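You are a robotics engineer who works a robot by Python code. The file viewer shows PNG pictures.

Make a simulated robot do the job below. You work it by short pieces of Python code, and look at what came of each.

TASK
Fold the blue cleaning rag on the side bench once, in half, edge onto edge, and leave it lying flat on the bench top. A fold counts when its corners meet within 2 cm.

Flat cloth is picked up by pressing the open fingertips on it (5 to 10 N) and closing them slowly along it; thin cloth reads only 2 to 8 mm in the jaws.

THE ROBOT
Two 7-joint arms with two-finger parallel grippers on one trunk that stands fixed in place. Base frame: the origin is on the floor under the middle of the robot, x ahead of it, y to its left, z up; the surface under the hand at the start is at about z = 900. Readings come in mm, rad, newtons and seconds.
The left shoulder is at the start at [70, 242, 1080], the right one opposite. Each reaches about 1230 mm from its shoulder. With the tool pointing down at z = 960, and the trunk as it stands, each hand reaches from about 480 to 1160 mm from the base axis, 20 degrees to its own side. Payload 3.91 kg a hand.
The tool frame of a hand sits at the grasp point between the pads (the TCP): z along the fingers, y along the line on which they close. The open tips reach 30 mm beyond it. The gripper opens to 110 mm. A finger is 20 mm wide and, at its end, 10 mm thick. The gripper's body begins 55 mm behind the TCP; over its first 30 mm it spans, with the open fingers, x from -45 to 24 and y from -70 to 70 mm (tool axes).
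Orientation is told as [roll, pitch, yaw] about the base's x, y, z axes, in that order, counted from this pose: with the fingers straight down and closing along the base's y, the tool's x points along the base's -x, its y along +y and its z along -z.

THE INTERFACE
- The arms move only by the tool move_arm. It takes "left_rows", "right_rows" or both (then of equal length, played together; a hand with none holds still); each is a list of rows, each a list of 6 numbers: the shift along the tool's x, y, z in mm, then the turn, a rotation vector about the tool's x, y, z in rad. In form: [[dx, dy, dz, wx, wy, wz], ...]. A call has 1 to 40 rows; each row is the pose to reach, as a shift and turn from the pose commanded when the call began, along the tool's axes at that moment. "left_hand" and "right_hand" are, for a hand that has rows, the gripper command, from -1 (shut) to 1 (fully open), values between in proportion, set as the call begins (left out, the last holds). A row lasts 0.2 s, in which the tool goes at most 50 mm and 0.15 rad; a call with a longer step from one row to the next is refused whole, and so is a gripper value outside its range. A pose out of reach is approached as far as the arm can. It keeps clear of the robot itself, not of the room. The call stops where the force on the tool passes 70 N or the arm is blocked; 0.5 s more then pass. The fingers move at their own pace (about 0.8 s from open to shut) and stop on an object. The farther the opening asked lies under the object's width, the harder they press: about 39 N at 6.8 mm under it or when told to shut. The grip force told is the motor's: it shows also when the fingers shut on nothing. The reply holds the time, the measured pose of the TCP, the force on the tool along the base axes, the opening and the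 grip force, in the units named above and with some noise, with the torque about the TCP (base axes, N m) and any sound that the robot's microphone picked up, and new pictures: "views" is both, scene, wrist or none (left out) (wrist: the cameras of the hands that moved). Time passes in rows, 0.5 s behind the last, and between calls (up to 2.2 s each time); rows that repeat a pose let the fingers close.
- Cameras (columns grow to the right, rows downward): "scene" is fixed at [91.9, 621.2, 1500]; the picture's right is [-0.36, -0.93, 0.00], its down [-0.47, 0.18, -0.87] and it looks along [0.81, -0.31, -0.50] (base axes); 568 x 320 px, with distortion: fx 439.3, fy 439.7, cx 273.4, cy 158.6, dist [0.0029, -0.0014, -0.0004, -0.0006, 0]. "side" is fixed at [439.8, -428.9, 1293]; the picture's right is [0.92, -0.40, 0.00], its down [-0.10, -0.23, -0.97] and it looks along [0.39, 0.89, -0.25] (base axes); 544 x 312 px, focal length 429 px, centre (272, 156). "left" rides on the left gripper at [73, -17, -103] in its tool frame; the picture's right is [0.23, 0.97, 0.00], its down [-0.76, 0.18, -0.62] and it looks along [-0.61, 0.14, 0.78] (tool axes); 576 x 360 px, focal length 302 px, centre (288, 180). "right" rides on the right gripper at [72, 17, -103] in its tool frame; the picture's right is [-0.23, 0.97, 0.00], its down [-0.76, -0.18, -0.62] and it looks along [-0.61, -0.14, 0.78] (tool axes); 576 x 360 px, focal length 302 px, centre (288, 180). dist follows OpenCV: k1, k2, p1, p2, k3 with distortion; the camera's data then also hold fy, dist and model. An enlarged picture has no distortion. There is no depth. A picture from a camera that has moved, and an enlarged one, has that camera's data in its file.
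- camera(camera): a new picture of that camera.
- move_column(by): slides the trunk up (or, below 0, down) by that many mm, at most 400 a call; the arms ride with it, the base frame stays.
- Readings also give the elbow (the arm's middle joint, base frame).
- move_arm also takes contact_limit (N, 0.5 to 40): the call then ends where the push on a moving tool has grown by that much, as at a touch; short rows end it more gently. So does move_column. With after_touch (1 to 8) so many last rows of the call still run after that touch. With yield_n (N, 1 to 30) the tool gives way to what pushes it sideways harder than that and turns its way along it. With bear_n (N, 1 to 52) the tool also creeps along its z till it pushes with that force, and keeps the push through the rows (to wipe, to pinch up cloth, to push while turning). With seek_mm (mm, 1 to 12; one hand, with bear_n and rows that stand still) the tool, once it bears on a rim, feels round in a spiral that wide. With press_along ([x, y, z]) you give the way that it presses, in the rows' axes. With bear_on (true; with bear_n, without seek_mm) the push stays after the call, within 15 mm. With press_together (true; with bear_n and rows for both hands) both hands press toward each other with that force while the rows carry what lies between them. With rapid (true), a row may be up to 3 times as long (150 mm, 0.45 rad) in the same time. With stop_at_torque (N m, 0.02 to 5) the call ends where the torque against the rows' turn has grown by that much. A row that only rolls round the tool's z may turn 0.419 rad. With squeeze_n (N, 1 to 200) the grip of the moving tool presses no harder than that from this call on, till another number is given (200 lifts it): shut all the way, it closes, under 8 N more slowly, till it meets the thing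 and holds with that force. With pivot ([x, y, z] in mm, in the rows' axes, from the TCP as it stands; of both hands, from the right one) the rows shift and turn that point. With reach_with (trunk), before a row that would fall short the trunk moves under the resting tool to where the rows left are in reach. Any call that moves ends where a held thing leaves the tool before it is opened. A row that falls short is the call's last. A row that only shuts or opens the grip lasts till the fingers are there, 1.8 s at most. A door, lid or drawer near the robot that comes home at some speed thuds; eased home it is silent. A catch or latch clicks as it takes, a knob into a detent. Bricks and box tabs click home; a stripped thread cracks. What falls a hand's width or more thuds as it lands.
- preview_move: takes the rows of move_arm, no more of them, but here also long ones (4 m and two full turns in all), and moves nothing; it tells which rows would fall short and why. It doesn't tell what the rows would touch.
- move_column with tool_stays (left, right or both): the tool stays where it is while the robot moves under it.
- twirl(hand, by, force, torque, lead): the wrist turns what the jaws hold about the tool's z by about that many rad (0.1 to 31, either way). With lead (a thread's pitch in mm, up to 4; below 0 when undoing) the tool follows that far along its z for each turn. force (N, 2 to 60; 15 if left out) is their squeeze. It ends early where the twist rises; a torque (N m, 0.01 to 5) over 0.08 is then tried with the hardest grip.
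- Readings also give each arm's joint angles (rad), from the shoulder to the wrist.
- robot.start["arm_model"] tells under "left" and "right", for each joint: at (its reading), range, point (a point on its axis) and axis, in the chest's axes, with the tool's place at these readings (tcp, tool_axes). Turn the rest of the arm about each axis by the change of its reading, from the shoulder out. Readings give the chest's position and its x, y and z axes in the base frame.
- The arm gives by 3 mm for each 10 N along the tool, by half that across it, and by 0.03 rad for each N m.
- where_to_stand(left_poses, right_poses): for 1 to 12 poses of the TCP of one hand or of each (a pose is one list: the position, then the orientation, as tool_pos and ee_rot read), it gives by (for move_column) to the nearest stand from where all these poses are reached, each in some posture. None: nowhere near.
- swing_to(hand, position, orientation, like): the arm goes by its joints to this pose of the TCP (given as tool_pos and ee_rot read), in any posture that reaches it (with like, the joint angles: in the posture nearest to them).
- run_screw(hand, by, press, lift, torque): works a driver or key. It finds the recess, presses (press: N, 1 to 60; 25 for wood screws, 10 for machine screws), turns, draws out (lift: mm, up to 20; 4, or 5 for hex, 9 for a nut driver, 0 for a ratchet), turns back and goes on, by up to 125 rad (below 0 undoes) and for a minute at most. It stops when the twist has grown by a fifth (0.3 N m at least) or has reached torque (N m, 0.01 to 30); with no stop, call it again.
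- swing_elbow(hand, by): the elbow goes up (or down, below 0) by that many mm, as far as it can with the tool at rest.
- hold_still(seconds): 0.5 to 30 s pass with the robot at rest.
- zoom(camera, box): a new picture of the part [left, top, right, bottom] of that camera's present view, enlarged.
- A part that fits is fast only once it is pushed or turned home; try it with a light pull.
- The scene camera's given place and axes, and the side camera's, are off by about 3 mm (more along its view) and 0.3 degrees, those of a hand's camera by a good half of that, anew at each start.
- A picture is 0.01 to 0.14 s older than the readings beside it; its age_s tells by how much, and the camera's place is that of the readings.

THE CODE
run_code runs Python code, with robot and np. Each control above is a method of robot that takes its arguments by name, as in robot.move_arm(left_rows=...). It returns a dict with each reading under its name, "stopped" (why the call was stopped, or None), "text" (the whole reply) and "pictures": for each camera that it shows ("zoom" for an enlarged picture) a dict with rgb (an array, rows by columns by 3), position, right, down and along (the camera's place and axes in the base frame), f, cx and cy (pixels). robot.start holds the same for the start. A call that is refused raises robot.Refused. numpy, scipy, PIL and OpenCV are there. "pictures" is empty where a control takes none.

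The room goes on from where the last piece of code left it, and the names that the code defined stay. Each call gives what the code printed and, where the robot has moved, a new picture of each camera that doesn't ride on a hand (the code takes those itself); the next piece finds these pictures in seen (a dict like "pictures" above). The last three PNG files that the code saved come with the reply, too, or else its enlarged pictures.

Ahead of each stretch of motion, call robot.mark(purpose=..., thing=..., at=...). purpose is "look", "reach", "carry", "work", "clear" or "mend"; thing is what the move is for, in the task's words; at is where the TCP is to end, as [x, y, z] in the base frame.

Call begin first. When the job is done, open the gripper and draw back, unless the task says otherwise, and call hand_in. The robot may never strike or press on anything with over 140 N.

Request:
begin()

```text
The code runs in /workdir/runs/start0.
time_s: 0.0
left_tool_pos: [639.6, 615.3, 1092.1]
left_ee_rot: [0.001, 0.002, 0.001]
left_ft_force: [0.2, -0.3, 0.2]
left_ft_torque: [-0.01, 0.04, -0.03]
left_gripper_width: 110.0
left_grasp_force: 0.1
left_joint angles: [1.342, 1.375, -0.895, 1.812, 1.632, -2.012, 0.435]
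left_elbow: [205.6, 767.2, 1073.7]
right_tool_pos: [870.5, -1.2, 1157.6]
right_ee_rot: [-0.002, 0.0, 0.0]
right_ft_force: [0.2, 0.7, -0.7]
right_ft_torque: [-0.03, 0.03, 0.01]
right_gripper_width: 110.2
right_grasp_force: 0.1
right_joint angles: [1.655, 0.302, -1.15, 1.321, 1.532, -2.016, 1.025]
right_elbow: [593.5, -372.7, 1140.8]
trunk travel left (down, up): [-525.0, 415.0]
chest position: [9.8, 4.0, 1078.9]
chest axes: [[1.0, -0.0002, -0.0094], [0.0002, 1.0, -0.004], [0.0094, 0.004, 0.9999]]
at 0 s; pictures: scene, side
```

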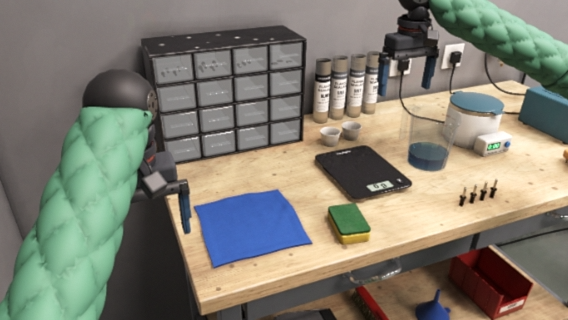

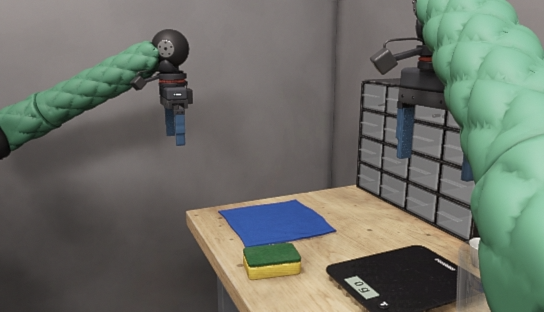

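```python
import numpy as np, cv2
from PIL import Image
print(robot.start.keys())
print(robot.start['arm_model'])
P={}
for c in ['scene','side','left','right']:
    r=robot.camera(camera=c)
    P[c]=r['pictures'][c]
    print(c,{k:v for k,v in P[c].items() if k!='rgb'})
z1=robot.zoom(camera='scene',box=[170,170,340,285])['pictures']['zoom']
z2=robot.zoom(camera='side',box=[200,180,350,265])['pictures']['zoom']
for z in (z1,z2): print({k:v for k,v in z.items() if k!='rgb'}, z['rgb'].shape)
Image.fromarray(z1['rgb']).save('z1.png');Image.fromarray(z2['rgb']).save('z2.png')
Image.fromarray(P['left']['rgb']).resize((1152,720),Image.LANCZOS).save('l.png')
```

```text
dict_keys(['stopped', 'text', 'time_s', 'left_tool_pos', 'left_ee_rot', 'left_ft_force', 'left_ft_torque', 'left_gripper_width', 'left_grasp_force', 'left_joint angles', 'left_elbow', 'right_tool_pos', 'right_ee_rot', 'right_ft_force', 'right_ft_torque', 'right_gripper_width', 'right_grasp_force', 'right_joint angles', 'right_elbow', 'trunk travel left (down, up)', 'chest position', 'chest axes', 'pictures', 'arm_model'])
{'left': {'at': [1.34233, 1.37532, -0.89588, 1.812, 1.63136, -2.01289, 0.43371], 'range': [[-1.15192, 2.96706], [-0.40143, 2.56563], [-2.56563, 2.56563], [0.03491, 2.51327], [-2.86234, 2.86234], [-2.00713, 2.00713], [-3.00197, 3.00197]], 'point': [[59.8, 151.5, 1.9], [59.8, 238.2, 2.3], [90.6, 397.3, -3.9], [195.1, 763.0, -2.0], [339.6, 735.8, 70.7], [615.4, 605.7, 219.8], [616.4, 606.1, 164.8]], 'axis': [[0.0, -1.0, -0.004], [0.2173, -0.0039, 0.9761], [-0.1896, -0.9811, 0.0383], [0.4286, -0.1177, -0.8958], [-0.8126, 0.3833, -0.4391], [-0.4203, -0.9073, -0.0142], [-0.0174, -0.0076, 0.9998]], 'slides': [False, False, False, False, False, False, False], 'tcp': [618.7, 607.2, 29.8], 'tool_axes': [[-0.9998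, 0.0002, -0.0174], [0.0001, 1.0, 0.0076], [0.0174, 0.0076, -0.9998]]}, 'right': {'at': [1.65457, 0.30264, -1.15052, 1.32087, 1.53188, -2.01516, 1.02468], 'range': [[-1.15192, 2.96706], [-0.40143, 2.56563], [-2.56563, 2.56563], [0.03491, 2.51327], [-2.86234, 2.86234], [-2.00713, 2.00713], [-3.00197, 3.00197]], 'point': [[59.9, -160.2, 0.7], [59.9, -246.8, 0.3], [214.1, -295.3, 14.5], [582.5, -375.9, 63.9], [688.2, -271.8, 133.8], [844.6, -10.8, 284.2], [845.6, -10.5, 229.2]], 'axis': [[0.0, -1.0, -0.004], [0.093, 0.004, -0.9957], [0.9504, -0.2984, 0.0876], [-0.206, -0.393, 0.8962], [0.4608, 0.7689, 0.4432], [0.8546, -0.5192, 0.0122], [0.0181, 0.0063, -0.9998]], 'slides': [False, False, False, False, False, False, False], 'tcp': [848.0, -9.6, 94.3], 'tool_axes': [[-0.9998, -0.0001, -0.0181], [-0.0002, 1.0, 0.0063], [0.0181, 0.0063, -0.9998]]}}
scene {'position': array([  91.9,  621.2, 1500. ]), 'right': array([-0.3624, -0.932 ,  0.    ]), 'down': array([-0.4668,  0.1815, -0.8655]), 'along': array([ 0.8067, -0.3137, -0.5009]), 'f': 439.3, 'cx': 273.4, 'cy': 158.6, 'fy': 439.7, 'dist': array([ 0.0029, -0.0014, -0.0004, -0.0006,  0.    ]), 'model': 'radial', 'age_s': 0.038}
side {'position': array([ 439.8, -428.9, 1293. ]), 'right': array([ 0.9156, -0.402 ,  0.    ]), 'down': array([-0.1002, -0.2283, -0.9684]), 'along': array([ 0.3893,  0.8867, -0.2494]), 'f': 428.6, 'cx': 272.0, 'cy': 156.0, 'age_s': 0.028}
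left {'position': array([ 567.2,  599.2, 1194.5]), 'right': array([-2.264e-01,  9.740e-01, -2.000e-04]), 'down': array([0.762 , 0.1773, 0.6228]), 'along': array([ 0.6067,  0.1408, -0.7824]), 'f': 301.5, 'cx': 288.0, 'cy': 180.0, 'age_s': 0.035}
right {'position': array([ 796.4,   14.6, 1259.3]), 'right': array([ 0.2261,  0.9741, -0.0034]), 'down': array([ 0.7613, -0.1745,  0.6244]), 'along': array([ 0.6077, -0.1438, -0.7811]), 'f': 301.5, 'cx': 288.0, 'cy': 180.0, 'age_s': 0.029}
{'position': array([  91.9,  621.2, 1500. ]), 'right': array([-0.3624, -0.932 ,  0.    ]), 'down': array([-0.4668,  0.1815, -0.8655]), 'along': array([ 0.8067, -0.3137, -0.5009]), 'f': 1220.0, 'cx': 334.8, 'cy': -31.8, 'age_s': 0.038} (319, 568, 3)
{'position': array([ 439.8, -428.9, 1293. ]), 'right': array([ 0.9156, -0.402 ,  0.    ]), 'down': array([-0.1002, -0.2283, -0.9684]), 'along': array([ 0.3893,  0.8867, -0.2494]), 'f': 1554.4, 'cx': 261.1, 'cy': -85.2, 'age_s': 0.028} (312, 544, 3)
at 0 s; pictures: z1.png, z2.png, l.png
```

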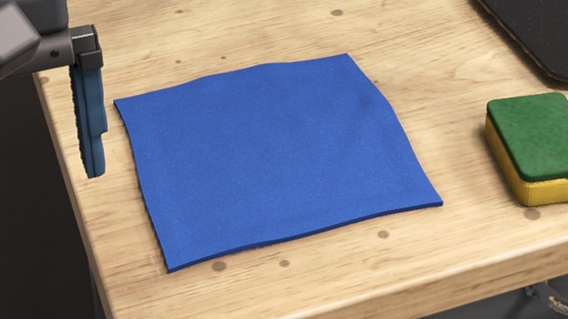

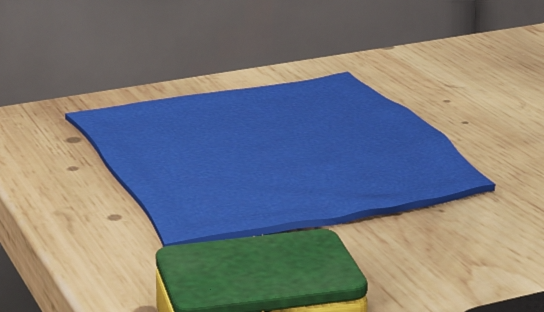

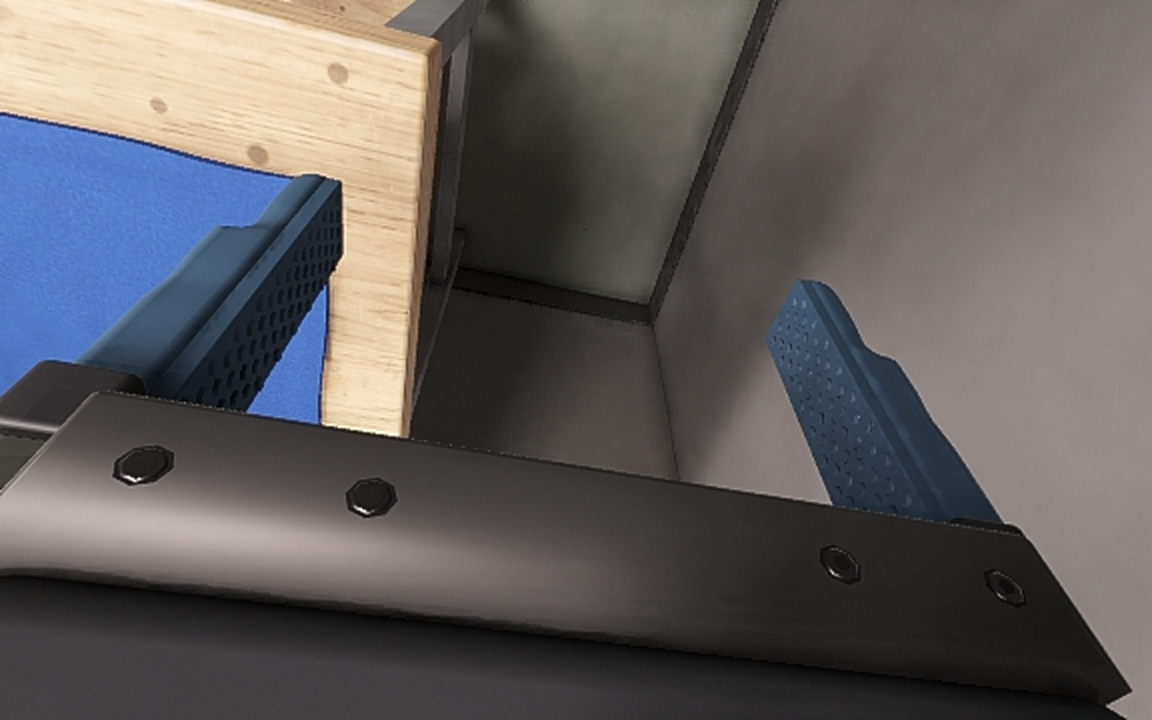

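```python
def ray(p,u,v):
    d=p['along']+p['right']*(u-p['cx'])/p['f']+p['down']*(v-p['cy'])/p.get('fy',p['f'])
    return np.array(p['position'],float), d/np.linalg.norm(d)
def tri(*rs):
    A=np.zeros((3,3));b=np.zeros(3)
    for o,d in rs:
        M=np.eye(3)-np.outer(d,d);A+=M;b+=M@o
    x=np.linalg.solve(A,b)
    return x,[np.linalg.norm(np.cross(x-o,d)) for o,d in rs]
def onz(p,u,v,z):
    o,d=ray(p,u,v);return o+d*(z-o[2])/d[2]
def proj(p,X):
    d=np.array(X,float)-p['position']
    return np.array([p['cx']+p['f']*(d@p['right'])/(d@p['along']),p['cy']+p.get('fy',p['f'])*(d@p['down'])/(d@p['along'])])
cs={'A':((114,100),(349,72)),'B':((347,54),(495,185)),'C':((442,203),(163,245)),'D':((168,270),(66,114))}
for k,(a,b) in cs.items():
    x,e=tri(ray(z1,*a),ray(z2,*b));print(k,x.round(1),np.round(e,1),onz(z1,*a,903).round(1),onz(z2,*b,903).round(1))
def topview(p,z,x0,x1,y0,y1,s=2):
    xs=np.arange(x1,x0,-1/s);ys=np.arange(y1,y0,-1/s)
    X,Y=np.meshgrid(xs,ys,indexing='ij')
    d=np.stack([X,Y,np.full_like(X,z)],-1)-p['position']
    w=d@p['along']
    u=p['cx']+p['f']*(d@p['right'])/w;v=p['cy']+p.get('fy',p['f'])*(d@p['down'])/w
    im=cv2.remap(p['rgb'],u.astype('f4'),v.astype('f4'),cv2.INTER_CUBIC)
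    return np.ascontiguousarray(im)
def grid(im,x0,x1,y0,y1,s=2,st=50):
    for x in range(int(np.ceil(x0/st)*st),int(x1)+1,st):
        r=int((x1-x)*s);cv2.line(im,(0,r),(im.shape[1],r),(255,0,0),1);cv2.putText(im,str(x),(2,r-2),0,0.4,(255,255,0),1)
    for y in range(int(np.ceil(y0/st)*st),int(y1)+1,st):
        c=int((y1-y)*s);cv2.line(im,(c,0),(c,im.shape[0]),(255,0,0),1);cv2.putText(im,str(y),(c+2,12),0,0.4,(255,255,0),1)
    return im
zz=robot.zoom(camera='scene',box=[140,120,440,320])['pictures']['zoom']
Image.fromarray(grid(topview(zz,900,500,1050,50,650),500,1050,50,650)).save('top.png')
Image.fromarray(P['right']['rgb']).resize((1152,720),Image.LANCZOS).save('r.png')
Image.fromarray(P['scene']['rgb']).resize((1136,640),Image.LANCZOS).save('s.png')
```

```text
A [912.7 496.2 909.1] [2.2 2.2] [917.4 495.2 903. ] [923.7 515.3 903. ]
B [906.8 293.4 907.9] [1.8 1.8] [910.5 291.5 903. ] [915.6 305.4 903. ]
C [701.3 300.9 907.7] [1. 1.] [704.6 298.6 903. ] [705.6 311.1 903. ]
D [707.5 504.1 908. ] [1.6 1.6] [710.4 503.2 903. ] [712.9 519.1 903. ]
at 0 s; pictures: top.png, r.png, s.png
```

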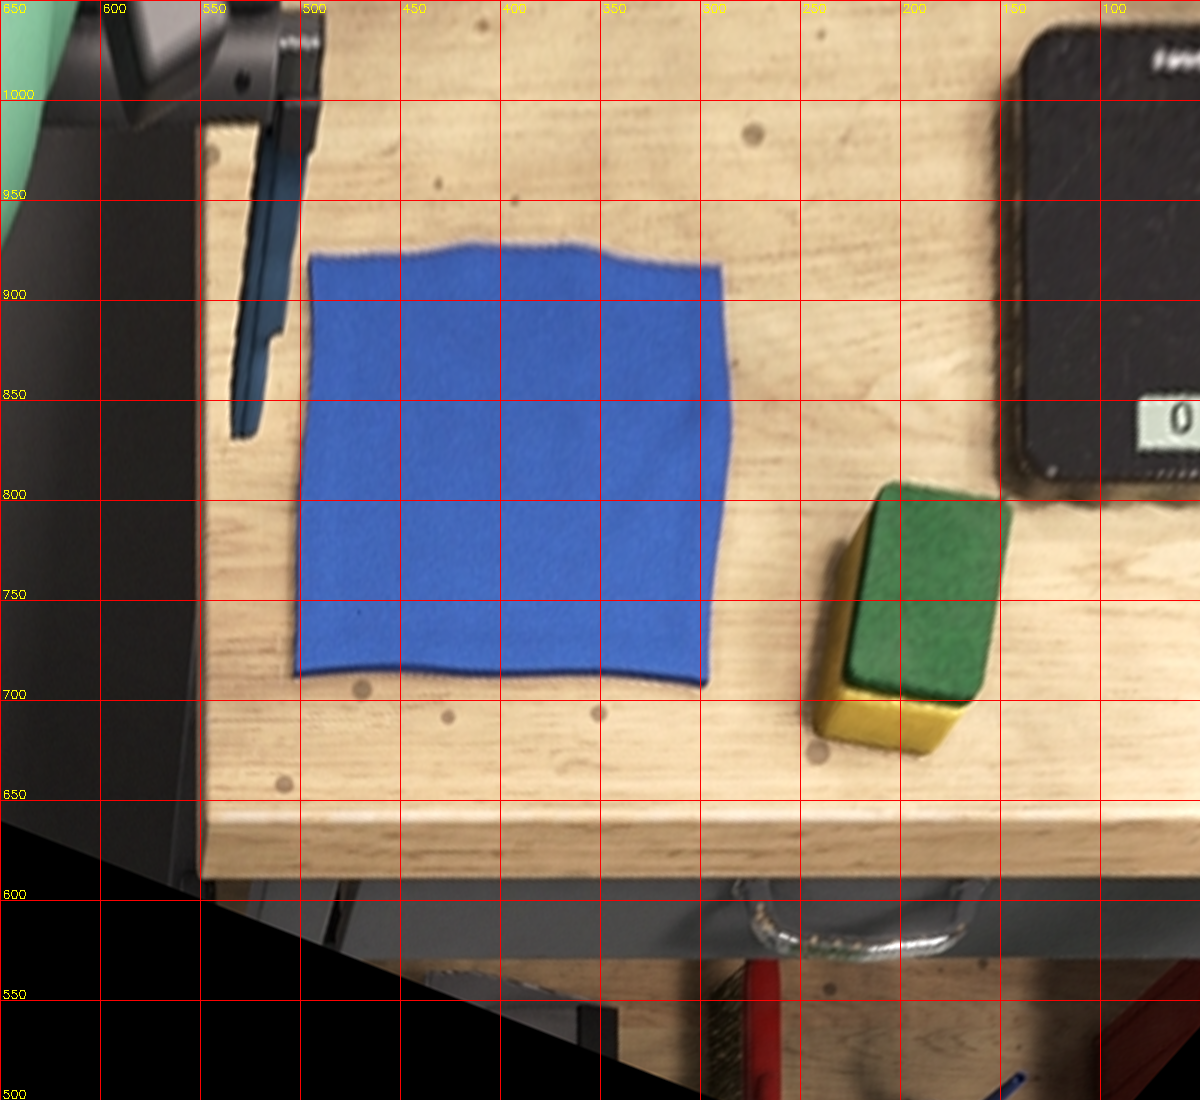

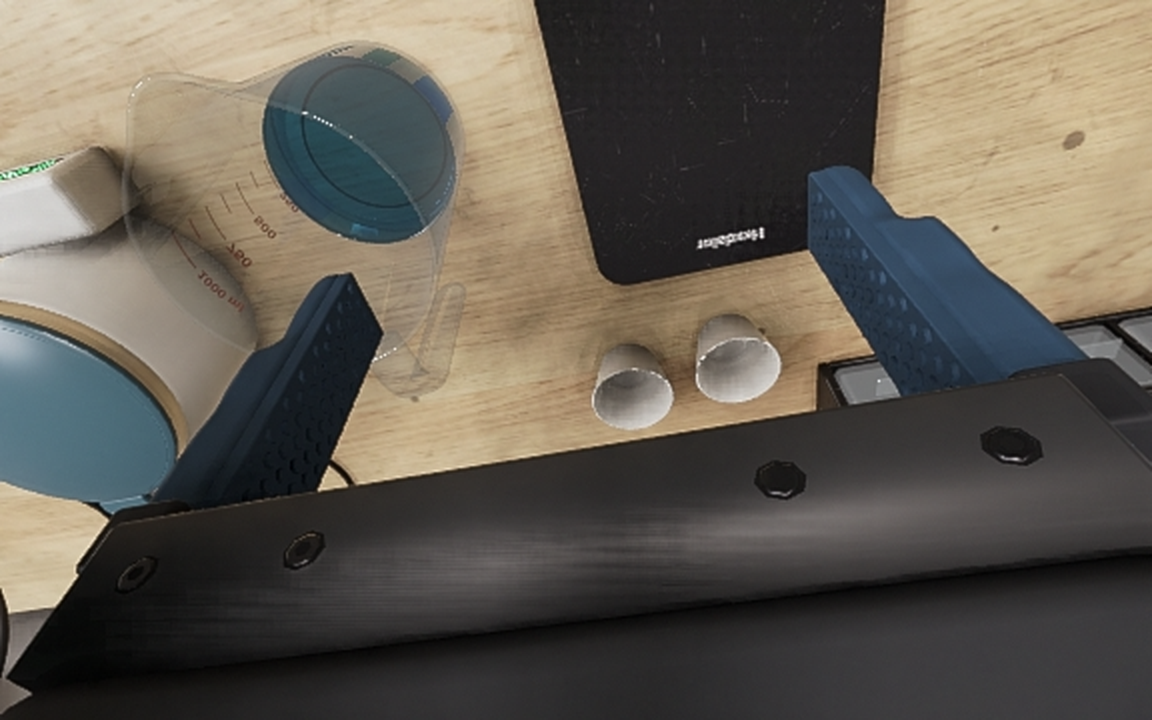

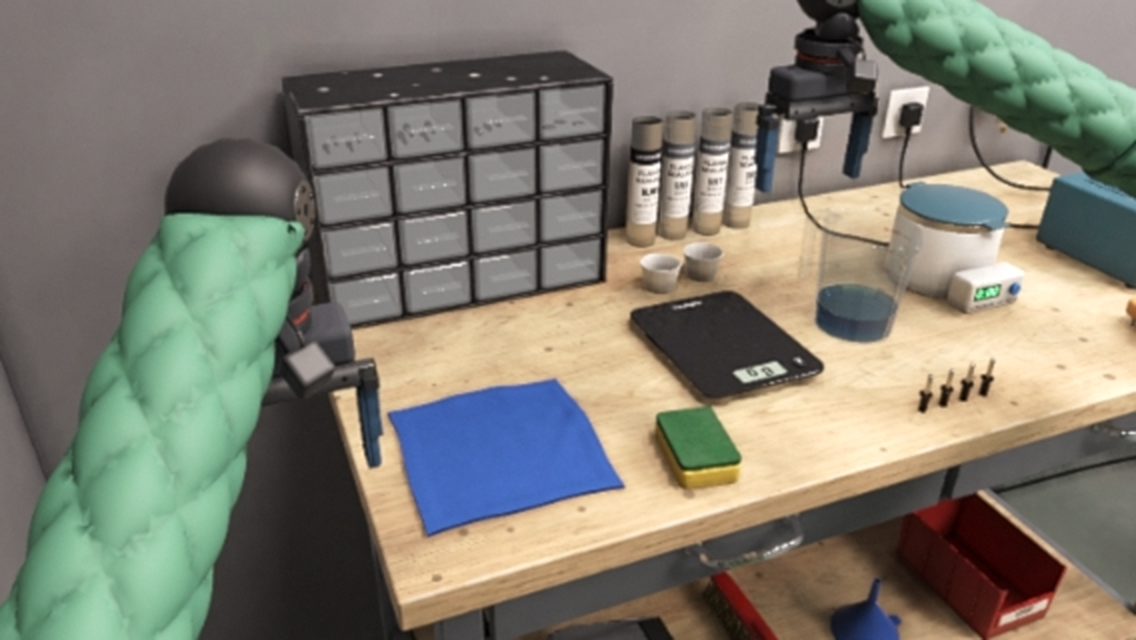

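```python
a=robot.zoom(camera='side',box=[255,195,345,247])['pictures']['zoom']
b=robot.zoom(camera='scene',box=[230,180,325,255])['pictures']['zoom']
c=robot.zoom(camera='left',box=[0,20,230,220])['pictures']['zoom']
for n,z in (('a',a),('b',b),('c',c)):
    im=Image.fromarray(z['rgb']);im.resize((im.width*2,im.height*2),Image.LANCZOS).save(n+'.png');print(z['rgb'].shape)
from scipy.spatial.transform import Rotation as R
R0=np.diag([-1.,1,-1])
def Rm(rpy): return R.from_euler('xyz',rpy).as_matrix()@R0
def rpy(M): return R.from_matrix(M@R0.T).as_euler('xyz')
for lp,rp in [([890,480,930,0,0,-1.57],[885,315,930,0,0,1.57]),([890,480,930,0,0,0],[885,315,930,0,0,0]),([700,485,940,0,-0.8,0],[700,320,940,0,-0.8,0])]:
    print(robot.where_to_stand(left_poses=[lp],right_poses=[rp])['text'])
```

```text
(312, 544, 3)
(319, 568, 3)
(360, 576, 3)
by: 0.0
by: 0.0
by: 0.0
at 0 s; pictures: scene, side, a.png, b.png, c.png
```

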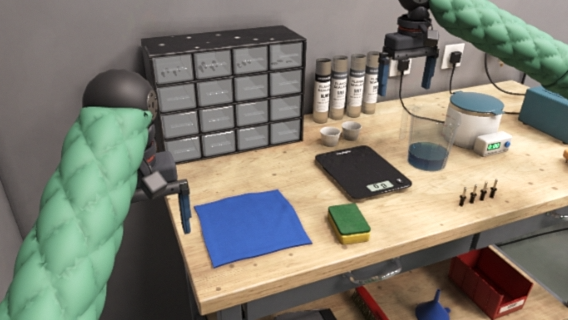

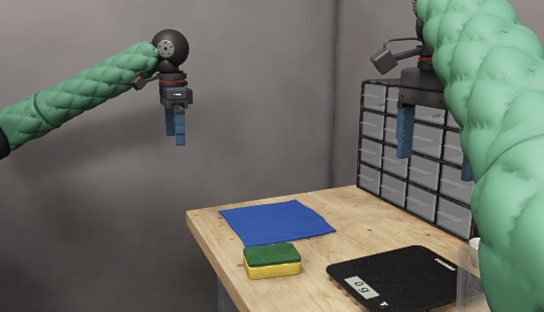

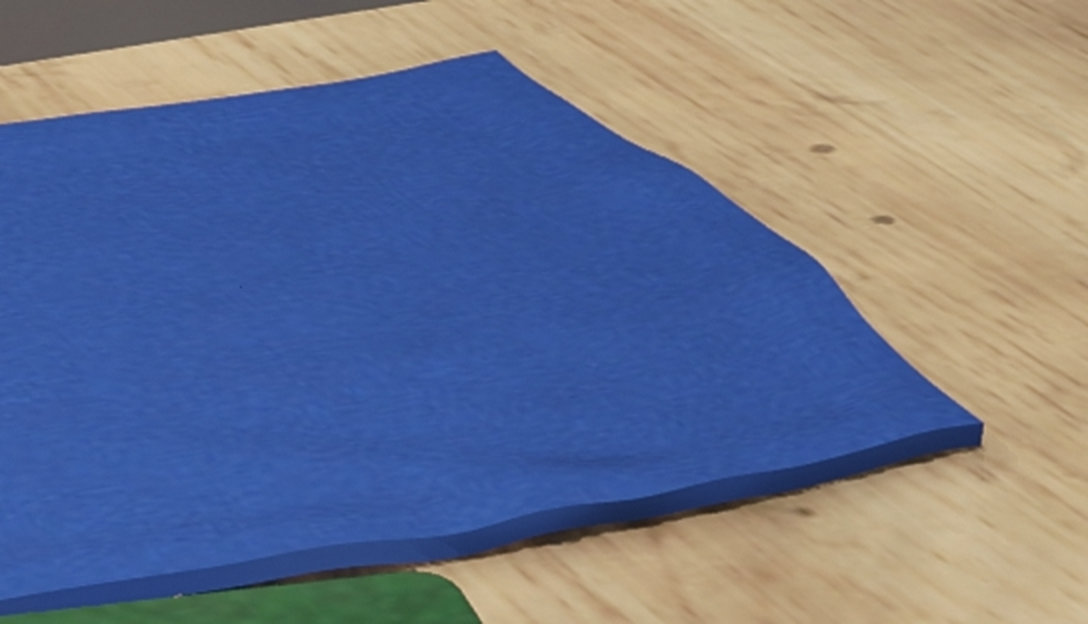

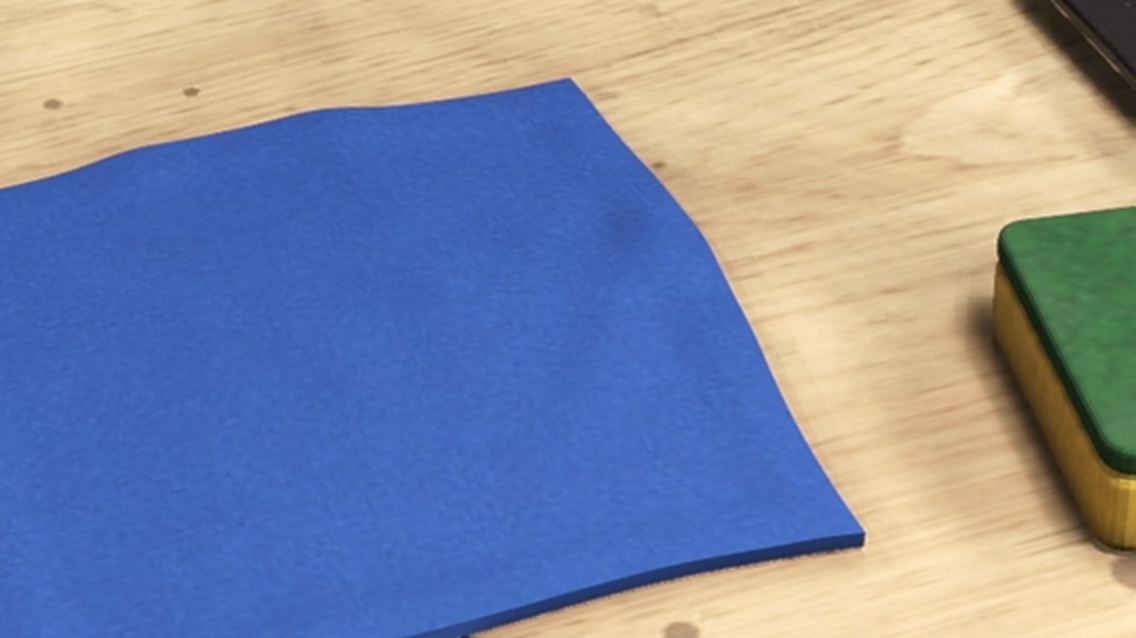

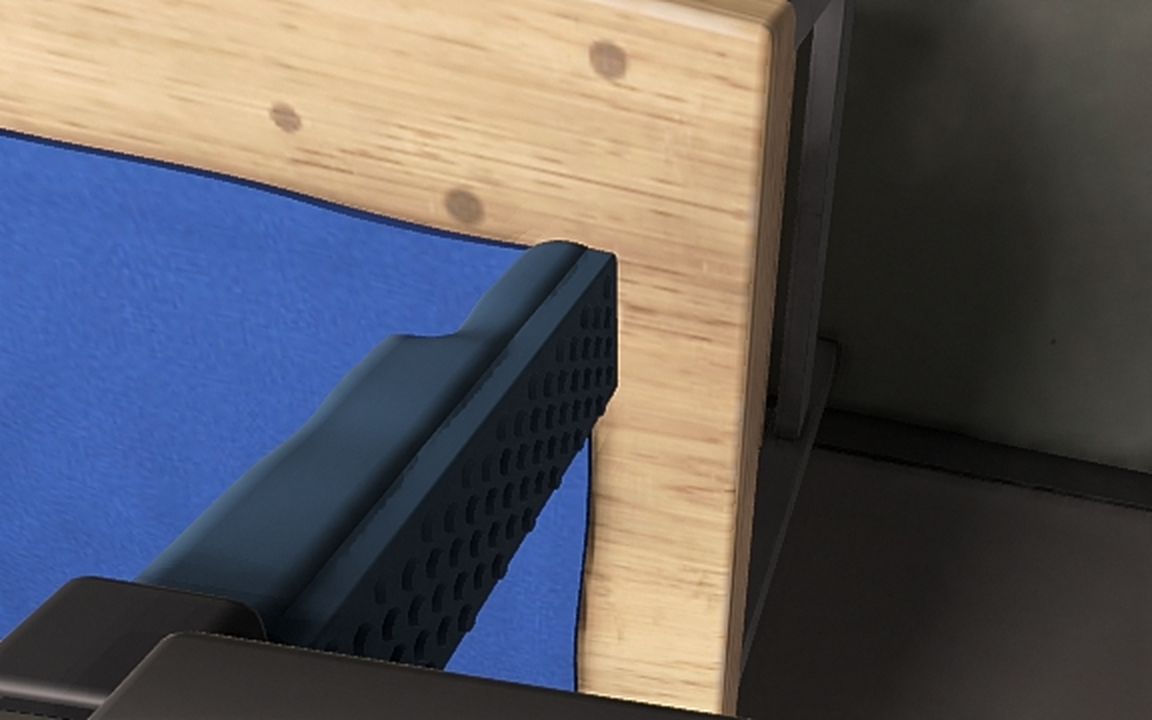

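```python
# knots: left cam zoom c (x2), scene zoom z1, side zoom z2
kn={'k1':((464/2,206/2),(219,266),(73,140)),'k2':((286/2,117/2),(284,263),(73,169))}
for k,(l,s,d) in kn.items():
    print(k,tri(ray(c,*l),ray(z1,*s),ray(z2,*d)),tri(ray(c,*l),ray(z1,*s))[0],tri(ray(c,*l),ray(z2,*d))[0],tri(ray(z1,*s),ray(z2,*d))[0])
print('k3',tri(ray(z1,383,234),ray(z2,114,217)))
print('k4',tri(ray(b,52/2,104/2),ray(a,822/2,148/2)))
print('k5',tri(ray(b,191/2,92/2),ray(a,882/2,220/2)))
print('B',tri(ray(b,570/2,78/2),ray(a,983/2,422/2)))
def blue(im):
    f=im.astype(float);return (f[...,2]-f[...,0]>45)&(f[...,2]-f[...,1]>25)
s1=robot.zoom(camera='scene',box=[190,180,295,239])['pictures']['zoom']
f=s1['rgb'].astype(float);g=f[...,2]-f[...,0]
pts=[]
for u in range(45,465,2):
    col=g[:,u];v=np.argmax(col>30)
    vv=v-1+(30-col[v-1])/(col[v]-col[v-1]);pts.append(onz(s1,u,vv,907))
pts=np.array(pts)
im=np.full((400,1100,3),255,np.uint8)
for p_ in pts: cv2.circle(im,(int((505-p_[1])*5),int(300-(p_[0]-905)*20)),2,(0,0,255),-1)
for y in range(290,510,10): cv2.line(im,(int((505-y)*5),0),(int((505-y)*5),400),(200,200,200));cv2.putText(im,str(y),(int((505-y)*5),390),0,0.35,(0,0,0))
Image.fromarray(im).save('e.png')
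# wall on left
print('floor-wall',onz(P['left'],325,160,0),onz(P['left'],340,240,0))
print('bench corner',onz(c,785/2,15/2,903), onz(c,730/2,700/2,903))
```

```text
k1 (array([702.9389721 , 470.96617026, 903.34827561]), [np.float64(1.5087277682925673), np.float64(2.0184657971085644), np.float64(0.939339045751871)]) [707.13584105 468.67399022 896.88762228] [703.53320872 472.42514872 903.71884067] [701.95718057 469.70437239 904.06134767]
k2 (array([689.74895957, 428.19201322, 902.76779272]), [np.float64(1.406659371065448), np.float64(1.8564969543304022), np.float64(1.0057728567298416)]) [692.85875329 425.80733689 897.53394996] [690.28632699 429.7178685  903.06437347] [688.90516986 427.00918109 903.58462521]
k3 (array([690.3567297 , 352.16814297, 903.972709  ]), [np.float64(0.9798891283248928), np.float64(0.9798891283250223)])
k4 (array([954.73444439, 431.53431484, 903.88574682]), [np.float64(1.9659612043578063), np.float64(1.9659612043579544)])
k5 (array([946.21090472, 393.27971188, 903.74464352]), [np.float64(1.8041070431919572), np.float64(1.8041070431916846)])
B (array([907.00005109, 293.36767952, 908.68999829]), [np.float64(1.7626578268328725), np.float64(1.7626578268329294)])
floor-wall [1333.3863049   959.64747038    0.        ] [1871.99071869 1223.3391254     0.        ]
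bench corner [637.25337379 552.52959984 903.        ] [877.78191738 552.36924767 903.        ]
at 0 s; pictures: e.png
```

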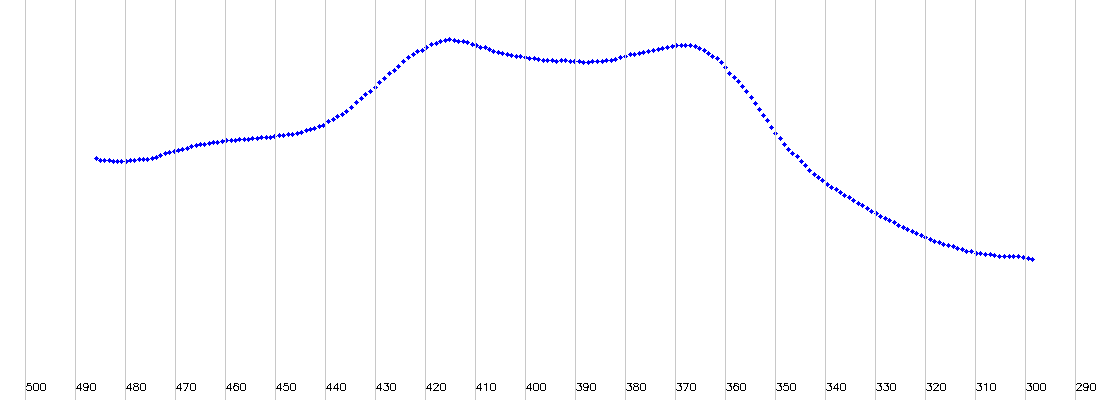

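```python
from scipy.spatial.transform import Slerp
from scipy.interpolate import CubicSpline
ZT=903.5
ang=np.radians(-1.9); U=np.array([np.cos(ang),np.sin(ang),0]); V=np.array([-np.sin(ang),np.cos(ang),0]); Z=np.array([0,0,1.])
YAW=-np.pi/2+ang
Rdown=Rm([0,0,YAW])
def Rtilt(phi): # fingers point away from the robot by phi
    return R.from_rotvec(-V*phi).as_matrix()@Rdown
last=robot.start
def pose(r=None):
    r=r or last
    return np.array(r['left_tool_pos'],float),Rm(r['left_ee_rot'])
def rows_from(poses,p0,M0):
    return [list(map(float,np.r_[M0.T@(p-p0),R.from_matrix(M0.T@M).as_rotvec()])) for p,M in poses]
def ease(n): 
    t=np.arange(1,n+1)/n; return 0.5-0.5*np.cos(np.pi*t)
def bez(ps,t):
    ps=[np.array(p,float) for p in ps]
    while len(ps)>1: ps=[(1-t)*a+t*b for a,b in zip(ps[:-1],ps[1:])]
    return ps[0]
def slerp(M0,M1,t): return M0@R.from_rotvec(t*R.from_matrix(M0.T@M1).as_rotvec()).as_matrix()
def gw(w): return float(w/55-1)
def show(r): print(r['text'])
def big(p,n,s=2):
    im=Image.fromarray(p['rgb']);im.resize((im.width*s,im.height*s),Image.LANCZOS).save(n+'.png')
farmid=np.array([909.8,394.8,0])
W=54
pin=farmid-U*(W/2+2); pin[2]=ZT+4.5+30
hov=pin+Z*35
p0,M0=pose()
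path=[(bez([p0,p0+[90,-80,0],hov+Z*90,hov],t),slerp(M0,Rdown,min(1,t*1.0))) for t in ease(18)]
rows=rows_from(path,p0,M0)
print(Rtilt(0.8)[:,2])
print(robot.preview_move(left_rows=rows)['text'])
# the whole fold, previewed
fold=path[-1:]+[(pin,Rdown),(np.array([840,398,1030.]),Rtilt(0.4)),(np.array([750,400,950.]),Rtilt(0.87)),(np.array([640,404,1010.]),Rtilt(0.87))]
print(robot.preview_move(left_rows=rows_from(fold,p0,M0))['text'])
```

```text
[ 0.7169617  -0.02378407 -0.69670671]
every row is in reach
every row is in reach
at 0 s; pictures: scene, side
```

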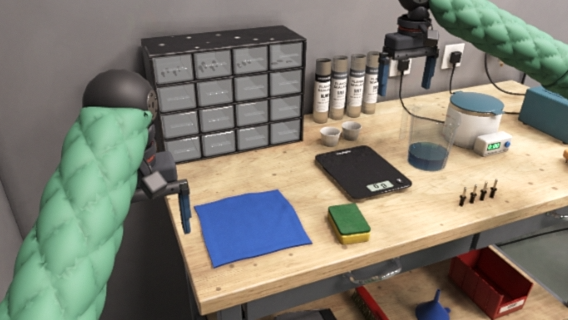

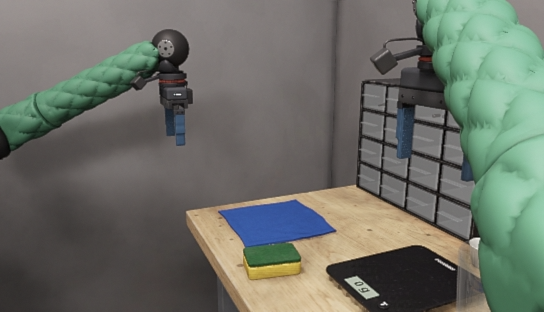

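```python
hov=pin+Z*25
path=[(bez([p0,p0+[90,-80,0],hov+Z*90,hov],t),slerp(M0,Rdown,t)) for t in ease(18)]
robot.mark(purpose='reach',thing='blue cleaning rag',at=[float(v) for v in pin])
last=robot.move_arm(left_rows=rows_from(path,p0,M0),left_hand=gw(W),views='wrist');show(last)
cmd=path[-1]
L=last['pictures']['left'];big(L,'l')
sz=robot.zoom(camera='side',box=[200,150,360,260])['pictures']['zoom'];big(sz,'sz')
```

```text
time_s: 4.7
left_tool_pos: [880.0, 394.4, 965.8]
left_ee_rot: [-0.004, -0.003, -1.605]
left_ft_force: [0.3, 0.3, 0.9]
left_ft_torque: [0.03, -0.01, 0.01]
left_gripper_width: 53.7
left_grasp_force: 0.1
left_joint angles: [1.504, 0.88, -1.3, 1.489, 1.504, -1.78, -1.009]
left_elbow: [439.2, 638.2, 1060.5]
right_tool_pos: [870.1, -1.2, 1157.7]
right_ee_rot: [-0.004, 0.002, 0.0]
right_ft_force: [-0.1, 0.7, -0.2]
right_ft_torque: [-0.03, -0.01, -0.01]
right_gripper_width: 110.2
right_grasp_force: 0.2
right_joint angles: [1.656, 0.298, -1.141, 1.321, 1.529, -2.026, 1.03]
right_elbow: [596.1, -367.7, 1136.5]
left joints allow a turn about the tool's z of: [1.92, -4.014]
trunk travel left (down, up): [-525.0, 415.0]
chest position: [12.0, 3.2, 1075.8]
chest axes: [[0.9999, 0.0, -0.0113], [0.0, 1.0, -0.0026], [0.0113, 0.0026, 0.9999]]
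at 5 s; pictures: scene, side, l.png, sz.png
```

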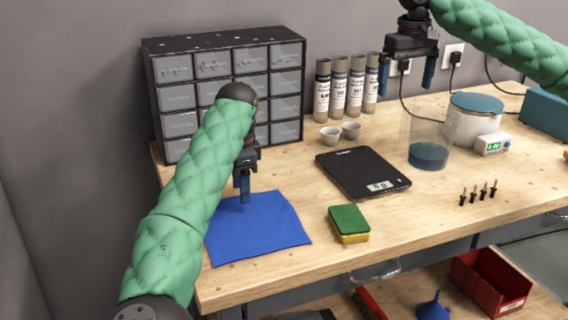

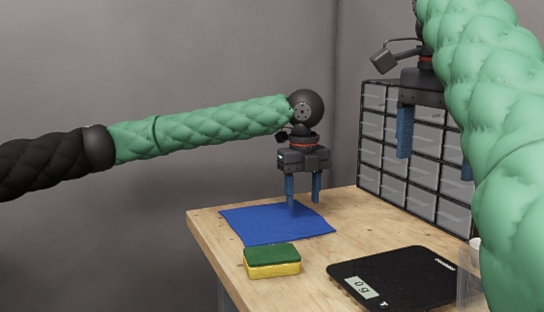

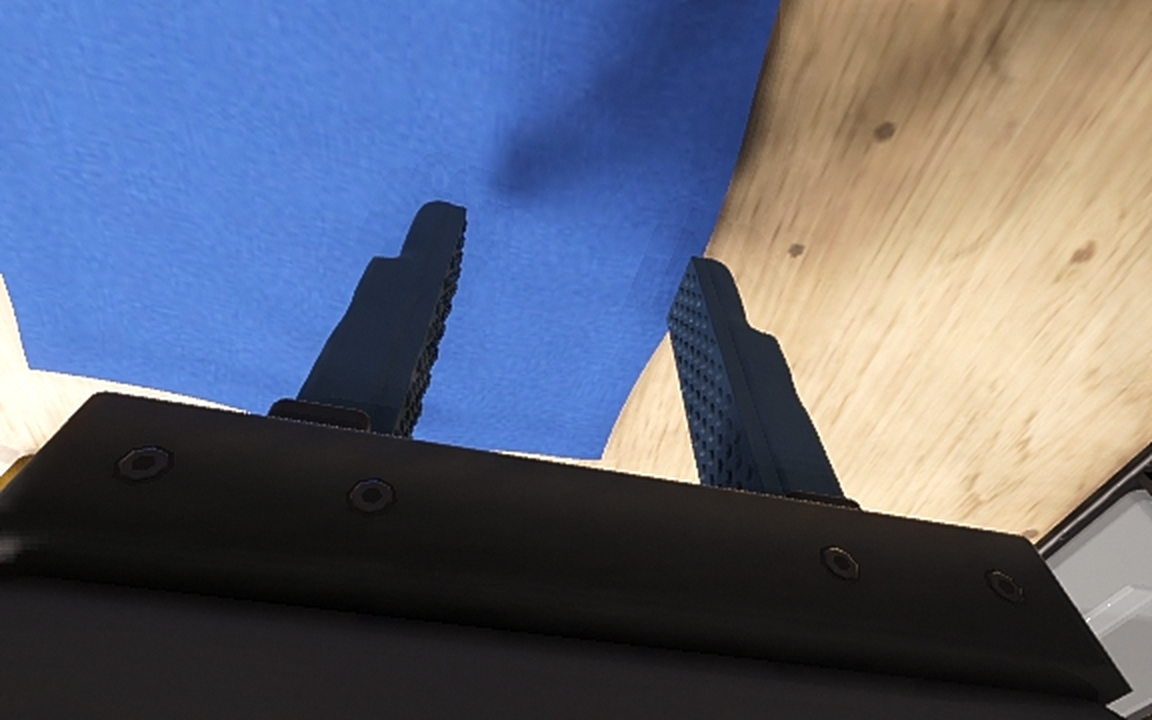

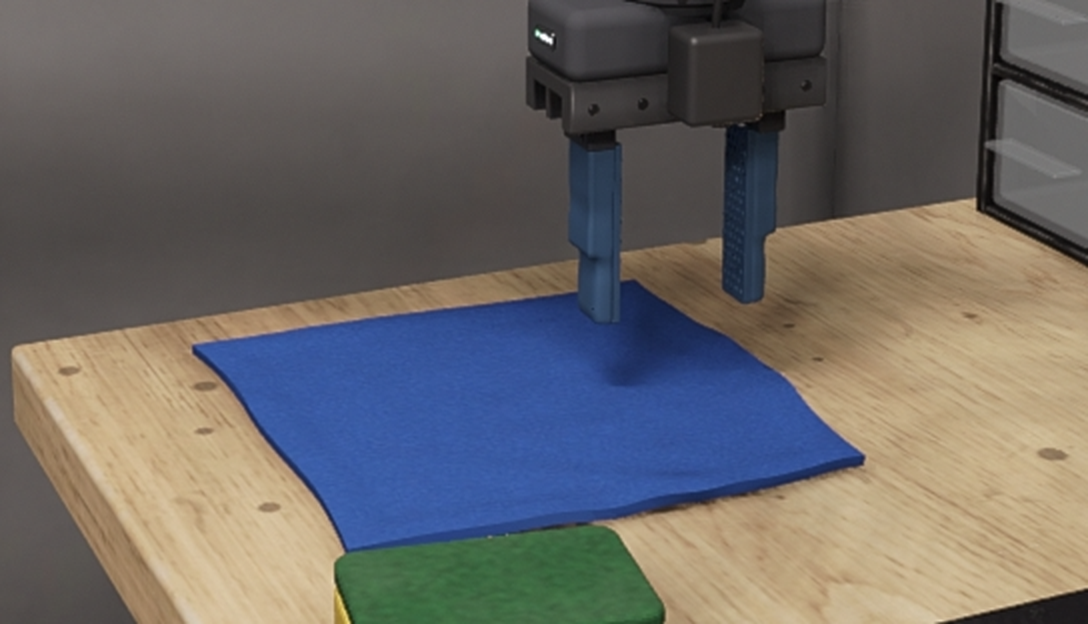

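```python
g=L['rgb'].astype(float);g=g[...,2]-g[...,0]
for v in [10,40,70,100,120,170,190,210,225]:
    u=300+np.argmax(g[v,300:]<10) if v<125 else 280+np.argmax(g[v,280:]<10)
    print(v,u,onz(L,u,v,908).round(1),onz(L,u,v,911).round(1))
print('C',onz(L,29/2,368/2,908),'B',onz(L,601/2,459/2,908))
print('k5',onz(L,796/2,250/2,903.5),'k4',onz(L,884/2,131/2,903.5))
p,M=pose()
for loc in [(10,27,30),(-10,27,30),(10,-27,30)]:
    print(loc,proj(L,p+M@np.array(loc))*2,proj(sz,p+M@np.array(loc))*2)
```

```text
10 388 [913.8 452.5 908. ] [912.9 452.8 911. ]
40 379 [914.7 439.4 908. ] [913.7 439.9 911. ]
70 372 [916.6 424.9 908. ] [915.6 425.7 911. ]
100 362 [917.2 408.2 908. ] [916.2 409.3 911. ]
120 355 [917.5 395.7 908. ] [916.5 397.1 911. ]
170 331 [914. 358. 908.] [913.1 360.1 911. ]
190 319 [910.7 339.8 908. ] [909.8 342.2 911. ]
210 308 [907.8 319.5 908. ] [907.  322.3 911. ]
225 302 [907.  303.1 908. ] [906.2 306.2 911. ]
C [705.08399849 303.75877937 908.        ] B [907.03637694 297.89536998 908.        ]
k5 [945.51128165 395.53731041 903.5       ] k4 [953.63841633 433.14489882 903.5       ]
(10, 27, 30) [699.40959291 257.71157068] [723.59374856 297.12658128]
(-10, 27, 30) [672.84269916 322.97903669] [745.85806864 313.12771325]
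(10, -27, 30) [479.62430341 210.71409547] [604.7851753  314.02708074]
at 5 s; pictures: none, as the robot has not moved
```

```python
p,M=pose()
zs=[961,956,951,947,944,942,940.5,939.3,938.2,937.2,936.2,935.2,934.2,933.2,932.2,931.2]
tgt=np.array([882.3,396.5])
path=[(np.r_[p[:2]+(tgt-p[:2])*min(1,(i+1)/4),z],M) for i,z in enumerate(zs)]
last=robot.move_arm(left_rows=rows_from(path,p,M),contact_limit=5,views='wrist');show(last)
L=last['pictures']['left'];big(L,'l')
sz=robot.zoom(camera='side',box=[260,175,350,240])['pictures']['zoom'];big(sz,'sz')
```

```text
time_s: 8.5
left_tool_pos: [881.3, 397.6, 935.1]
left_ee_rot: [-0.002, -0.005, -1.605]
left_ft_force: [1.2, -1.2, 1.7]
left_ft_torque: [-0.02, 0.0, 0.01]
left_gripper_width: 53.7
left_grasp_force: 0.0
left_joint angles: [1.457, 0.883, -1.302, 1.489, 1.478, -1.738, -1.018]
left_elbow: [441.2, 637.4, 1051.8]
right_tool_pos: [870.2, -1.2, 1157.5]
right_ee_rot: [-0.004, 0.002, 0.0]
right_ft_force: [-0.3, -0.1, -0.6]
right_ft_torque: [-0.04, -0.03, 0.0]
right_gripper_width: 110.2
right_grasp_force: 0.0
right_joint angles: [1.648, 0.302, -1.145, 1.33, 1.525, -2.019, 1.031]
right_elbow: [592.2, -370.4, 1140.4]
left joints allow a turn about the tool's z of: [1.92, -4.014]
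trunk travel left (down, up): [-530.0, 410.0]
chest position: [11.9, 3.1, 1083.9]
chest axes: [[0.9999, -0.0001, -0.0112], [0.0001, 1.0, -0.0025], [0.0112, 0.0025, 0.9999]]
stopped in row 16 (left hand): the force on the tool changed by as much as was asked; the commanded pose now lies on the row's line, as far along as the tool got
at 8 s; pictures: scene, side, l.png, sz.png
```

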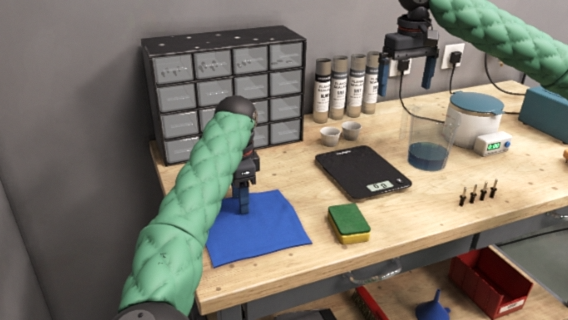

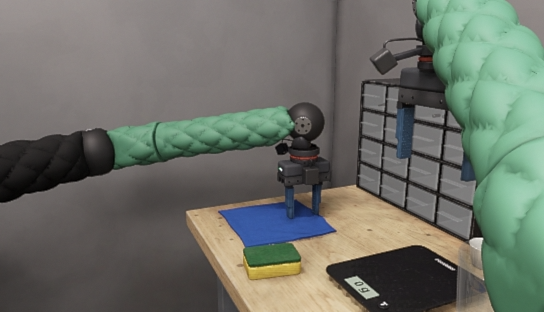

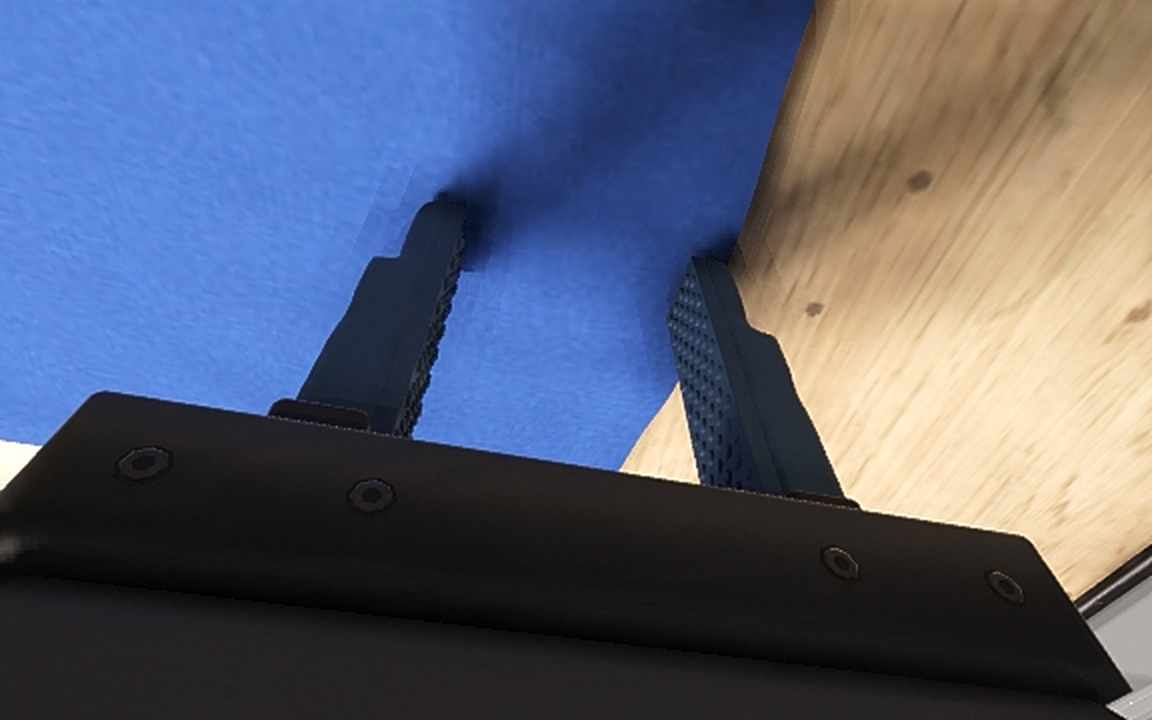

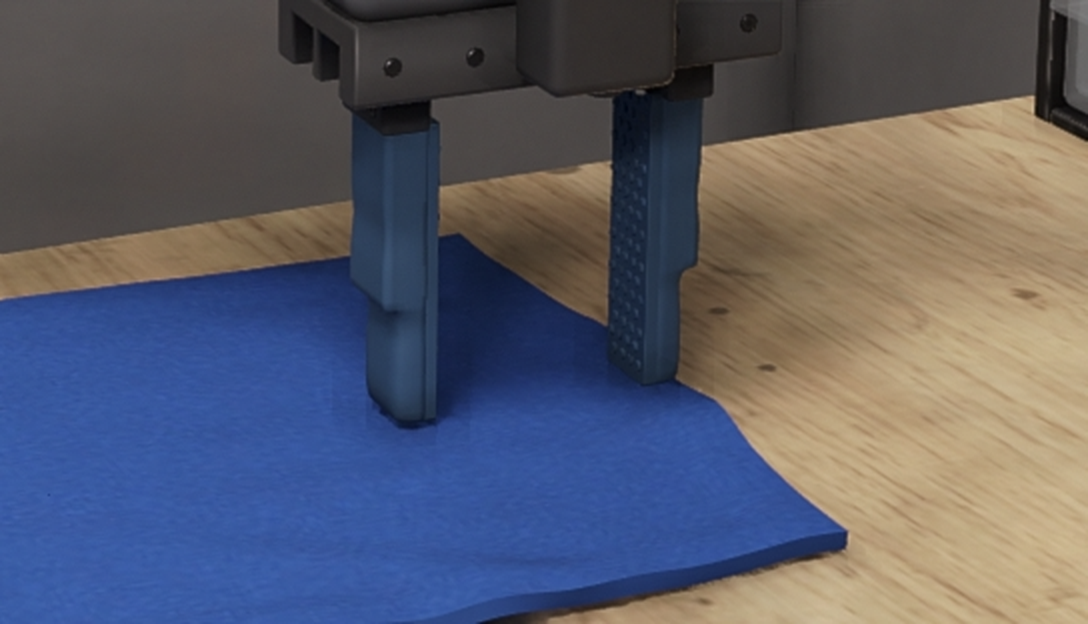

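```python
robot.mark(purpose='work',thing='blue cleaning rag',at=[881.3,397.6,934.5])
still=[0.]*6
last=robot.move_arm(left_rows=[still]*3,bear_n=7)
print(last['left_tool_pos'],last['left_ft_force'],last['left_ft_torque'])
last=robot.move_arm(left_rows=[still]*8,bear_n=7,left_hand=-1,squeeze_n=7,views='wrist');show(last)
L=last['pictures']['left'];big(L,'l')
sz=robot.zoom(camera='side',box=[210,165,350,255])['pictures']['zoom'];big(sz,'sz')
sc=robot.zoom(camera='scene',box=[180,170,330,275])['pictures']['zoom'];big(sc,'sc')
```

```text
[880.8, 395.9, 933.7] [0.3, 0.1, 5.9] [0.03, -0.07, 0.01]
time_s: 14.4
left_tool_pos: [880.6, 395.9, 933.5]
left_ee_rot: [0.004, 0.002, -1.606]
left_ft_force: [-2.2, 0.2, 6.5]
left_mean force: [-1.56, -0.29, 7.03]
left_ft_torque: [-0.01, 0.05, 0.02]
left_gripper_width: 6.4
left_grasp_force: 13.1
left_joint angles: [1.454, 0.883, -1.299, 1.491, 1.471, -1.735, -1.018]
left_elbow: [440.4, 638.1, 1051.3]
right_tool_pos: [870.1, -1.1, 1157.7]
right_ee_rot: [-0.004, 0.002, 0.0]
right_ft_force: [-0.2, 0.9, -0.9]
right_mean force: [-0.06, 0.13, -0.07]
right_ft_torque: [0.01, -0.01, -0.01]
right_gripper_width: 110.2
right_grasp_force: 0.1
right_joint angles: [1.648, 0.3, -1.145, 1.328, 1.524, -2.019, 1.03]
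right_elbow: [594.1, -370.9, 1137.8]
left joints allow a turn about the tool's z of: [1.92, -4.014]
trunk travel left (down, up): [-530.0, 410.0]
chest position: [10.2, 2.1, 1083.7]
chest axes: [[0.9999, 0.0, -0.0105], [0.0, 1.0, -0.0023], [0.0105, 0.0023, 0.9999]]
at 14 s; pictures: scene, side, l.png, sz.png, sc.png
```

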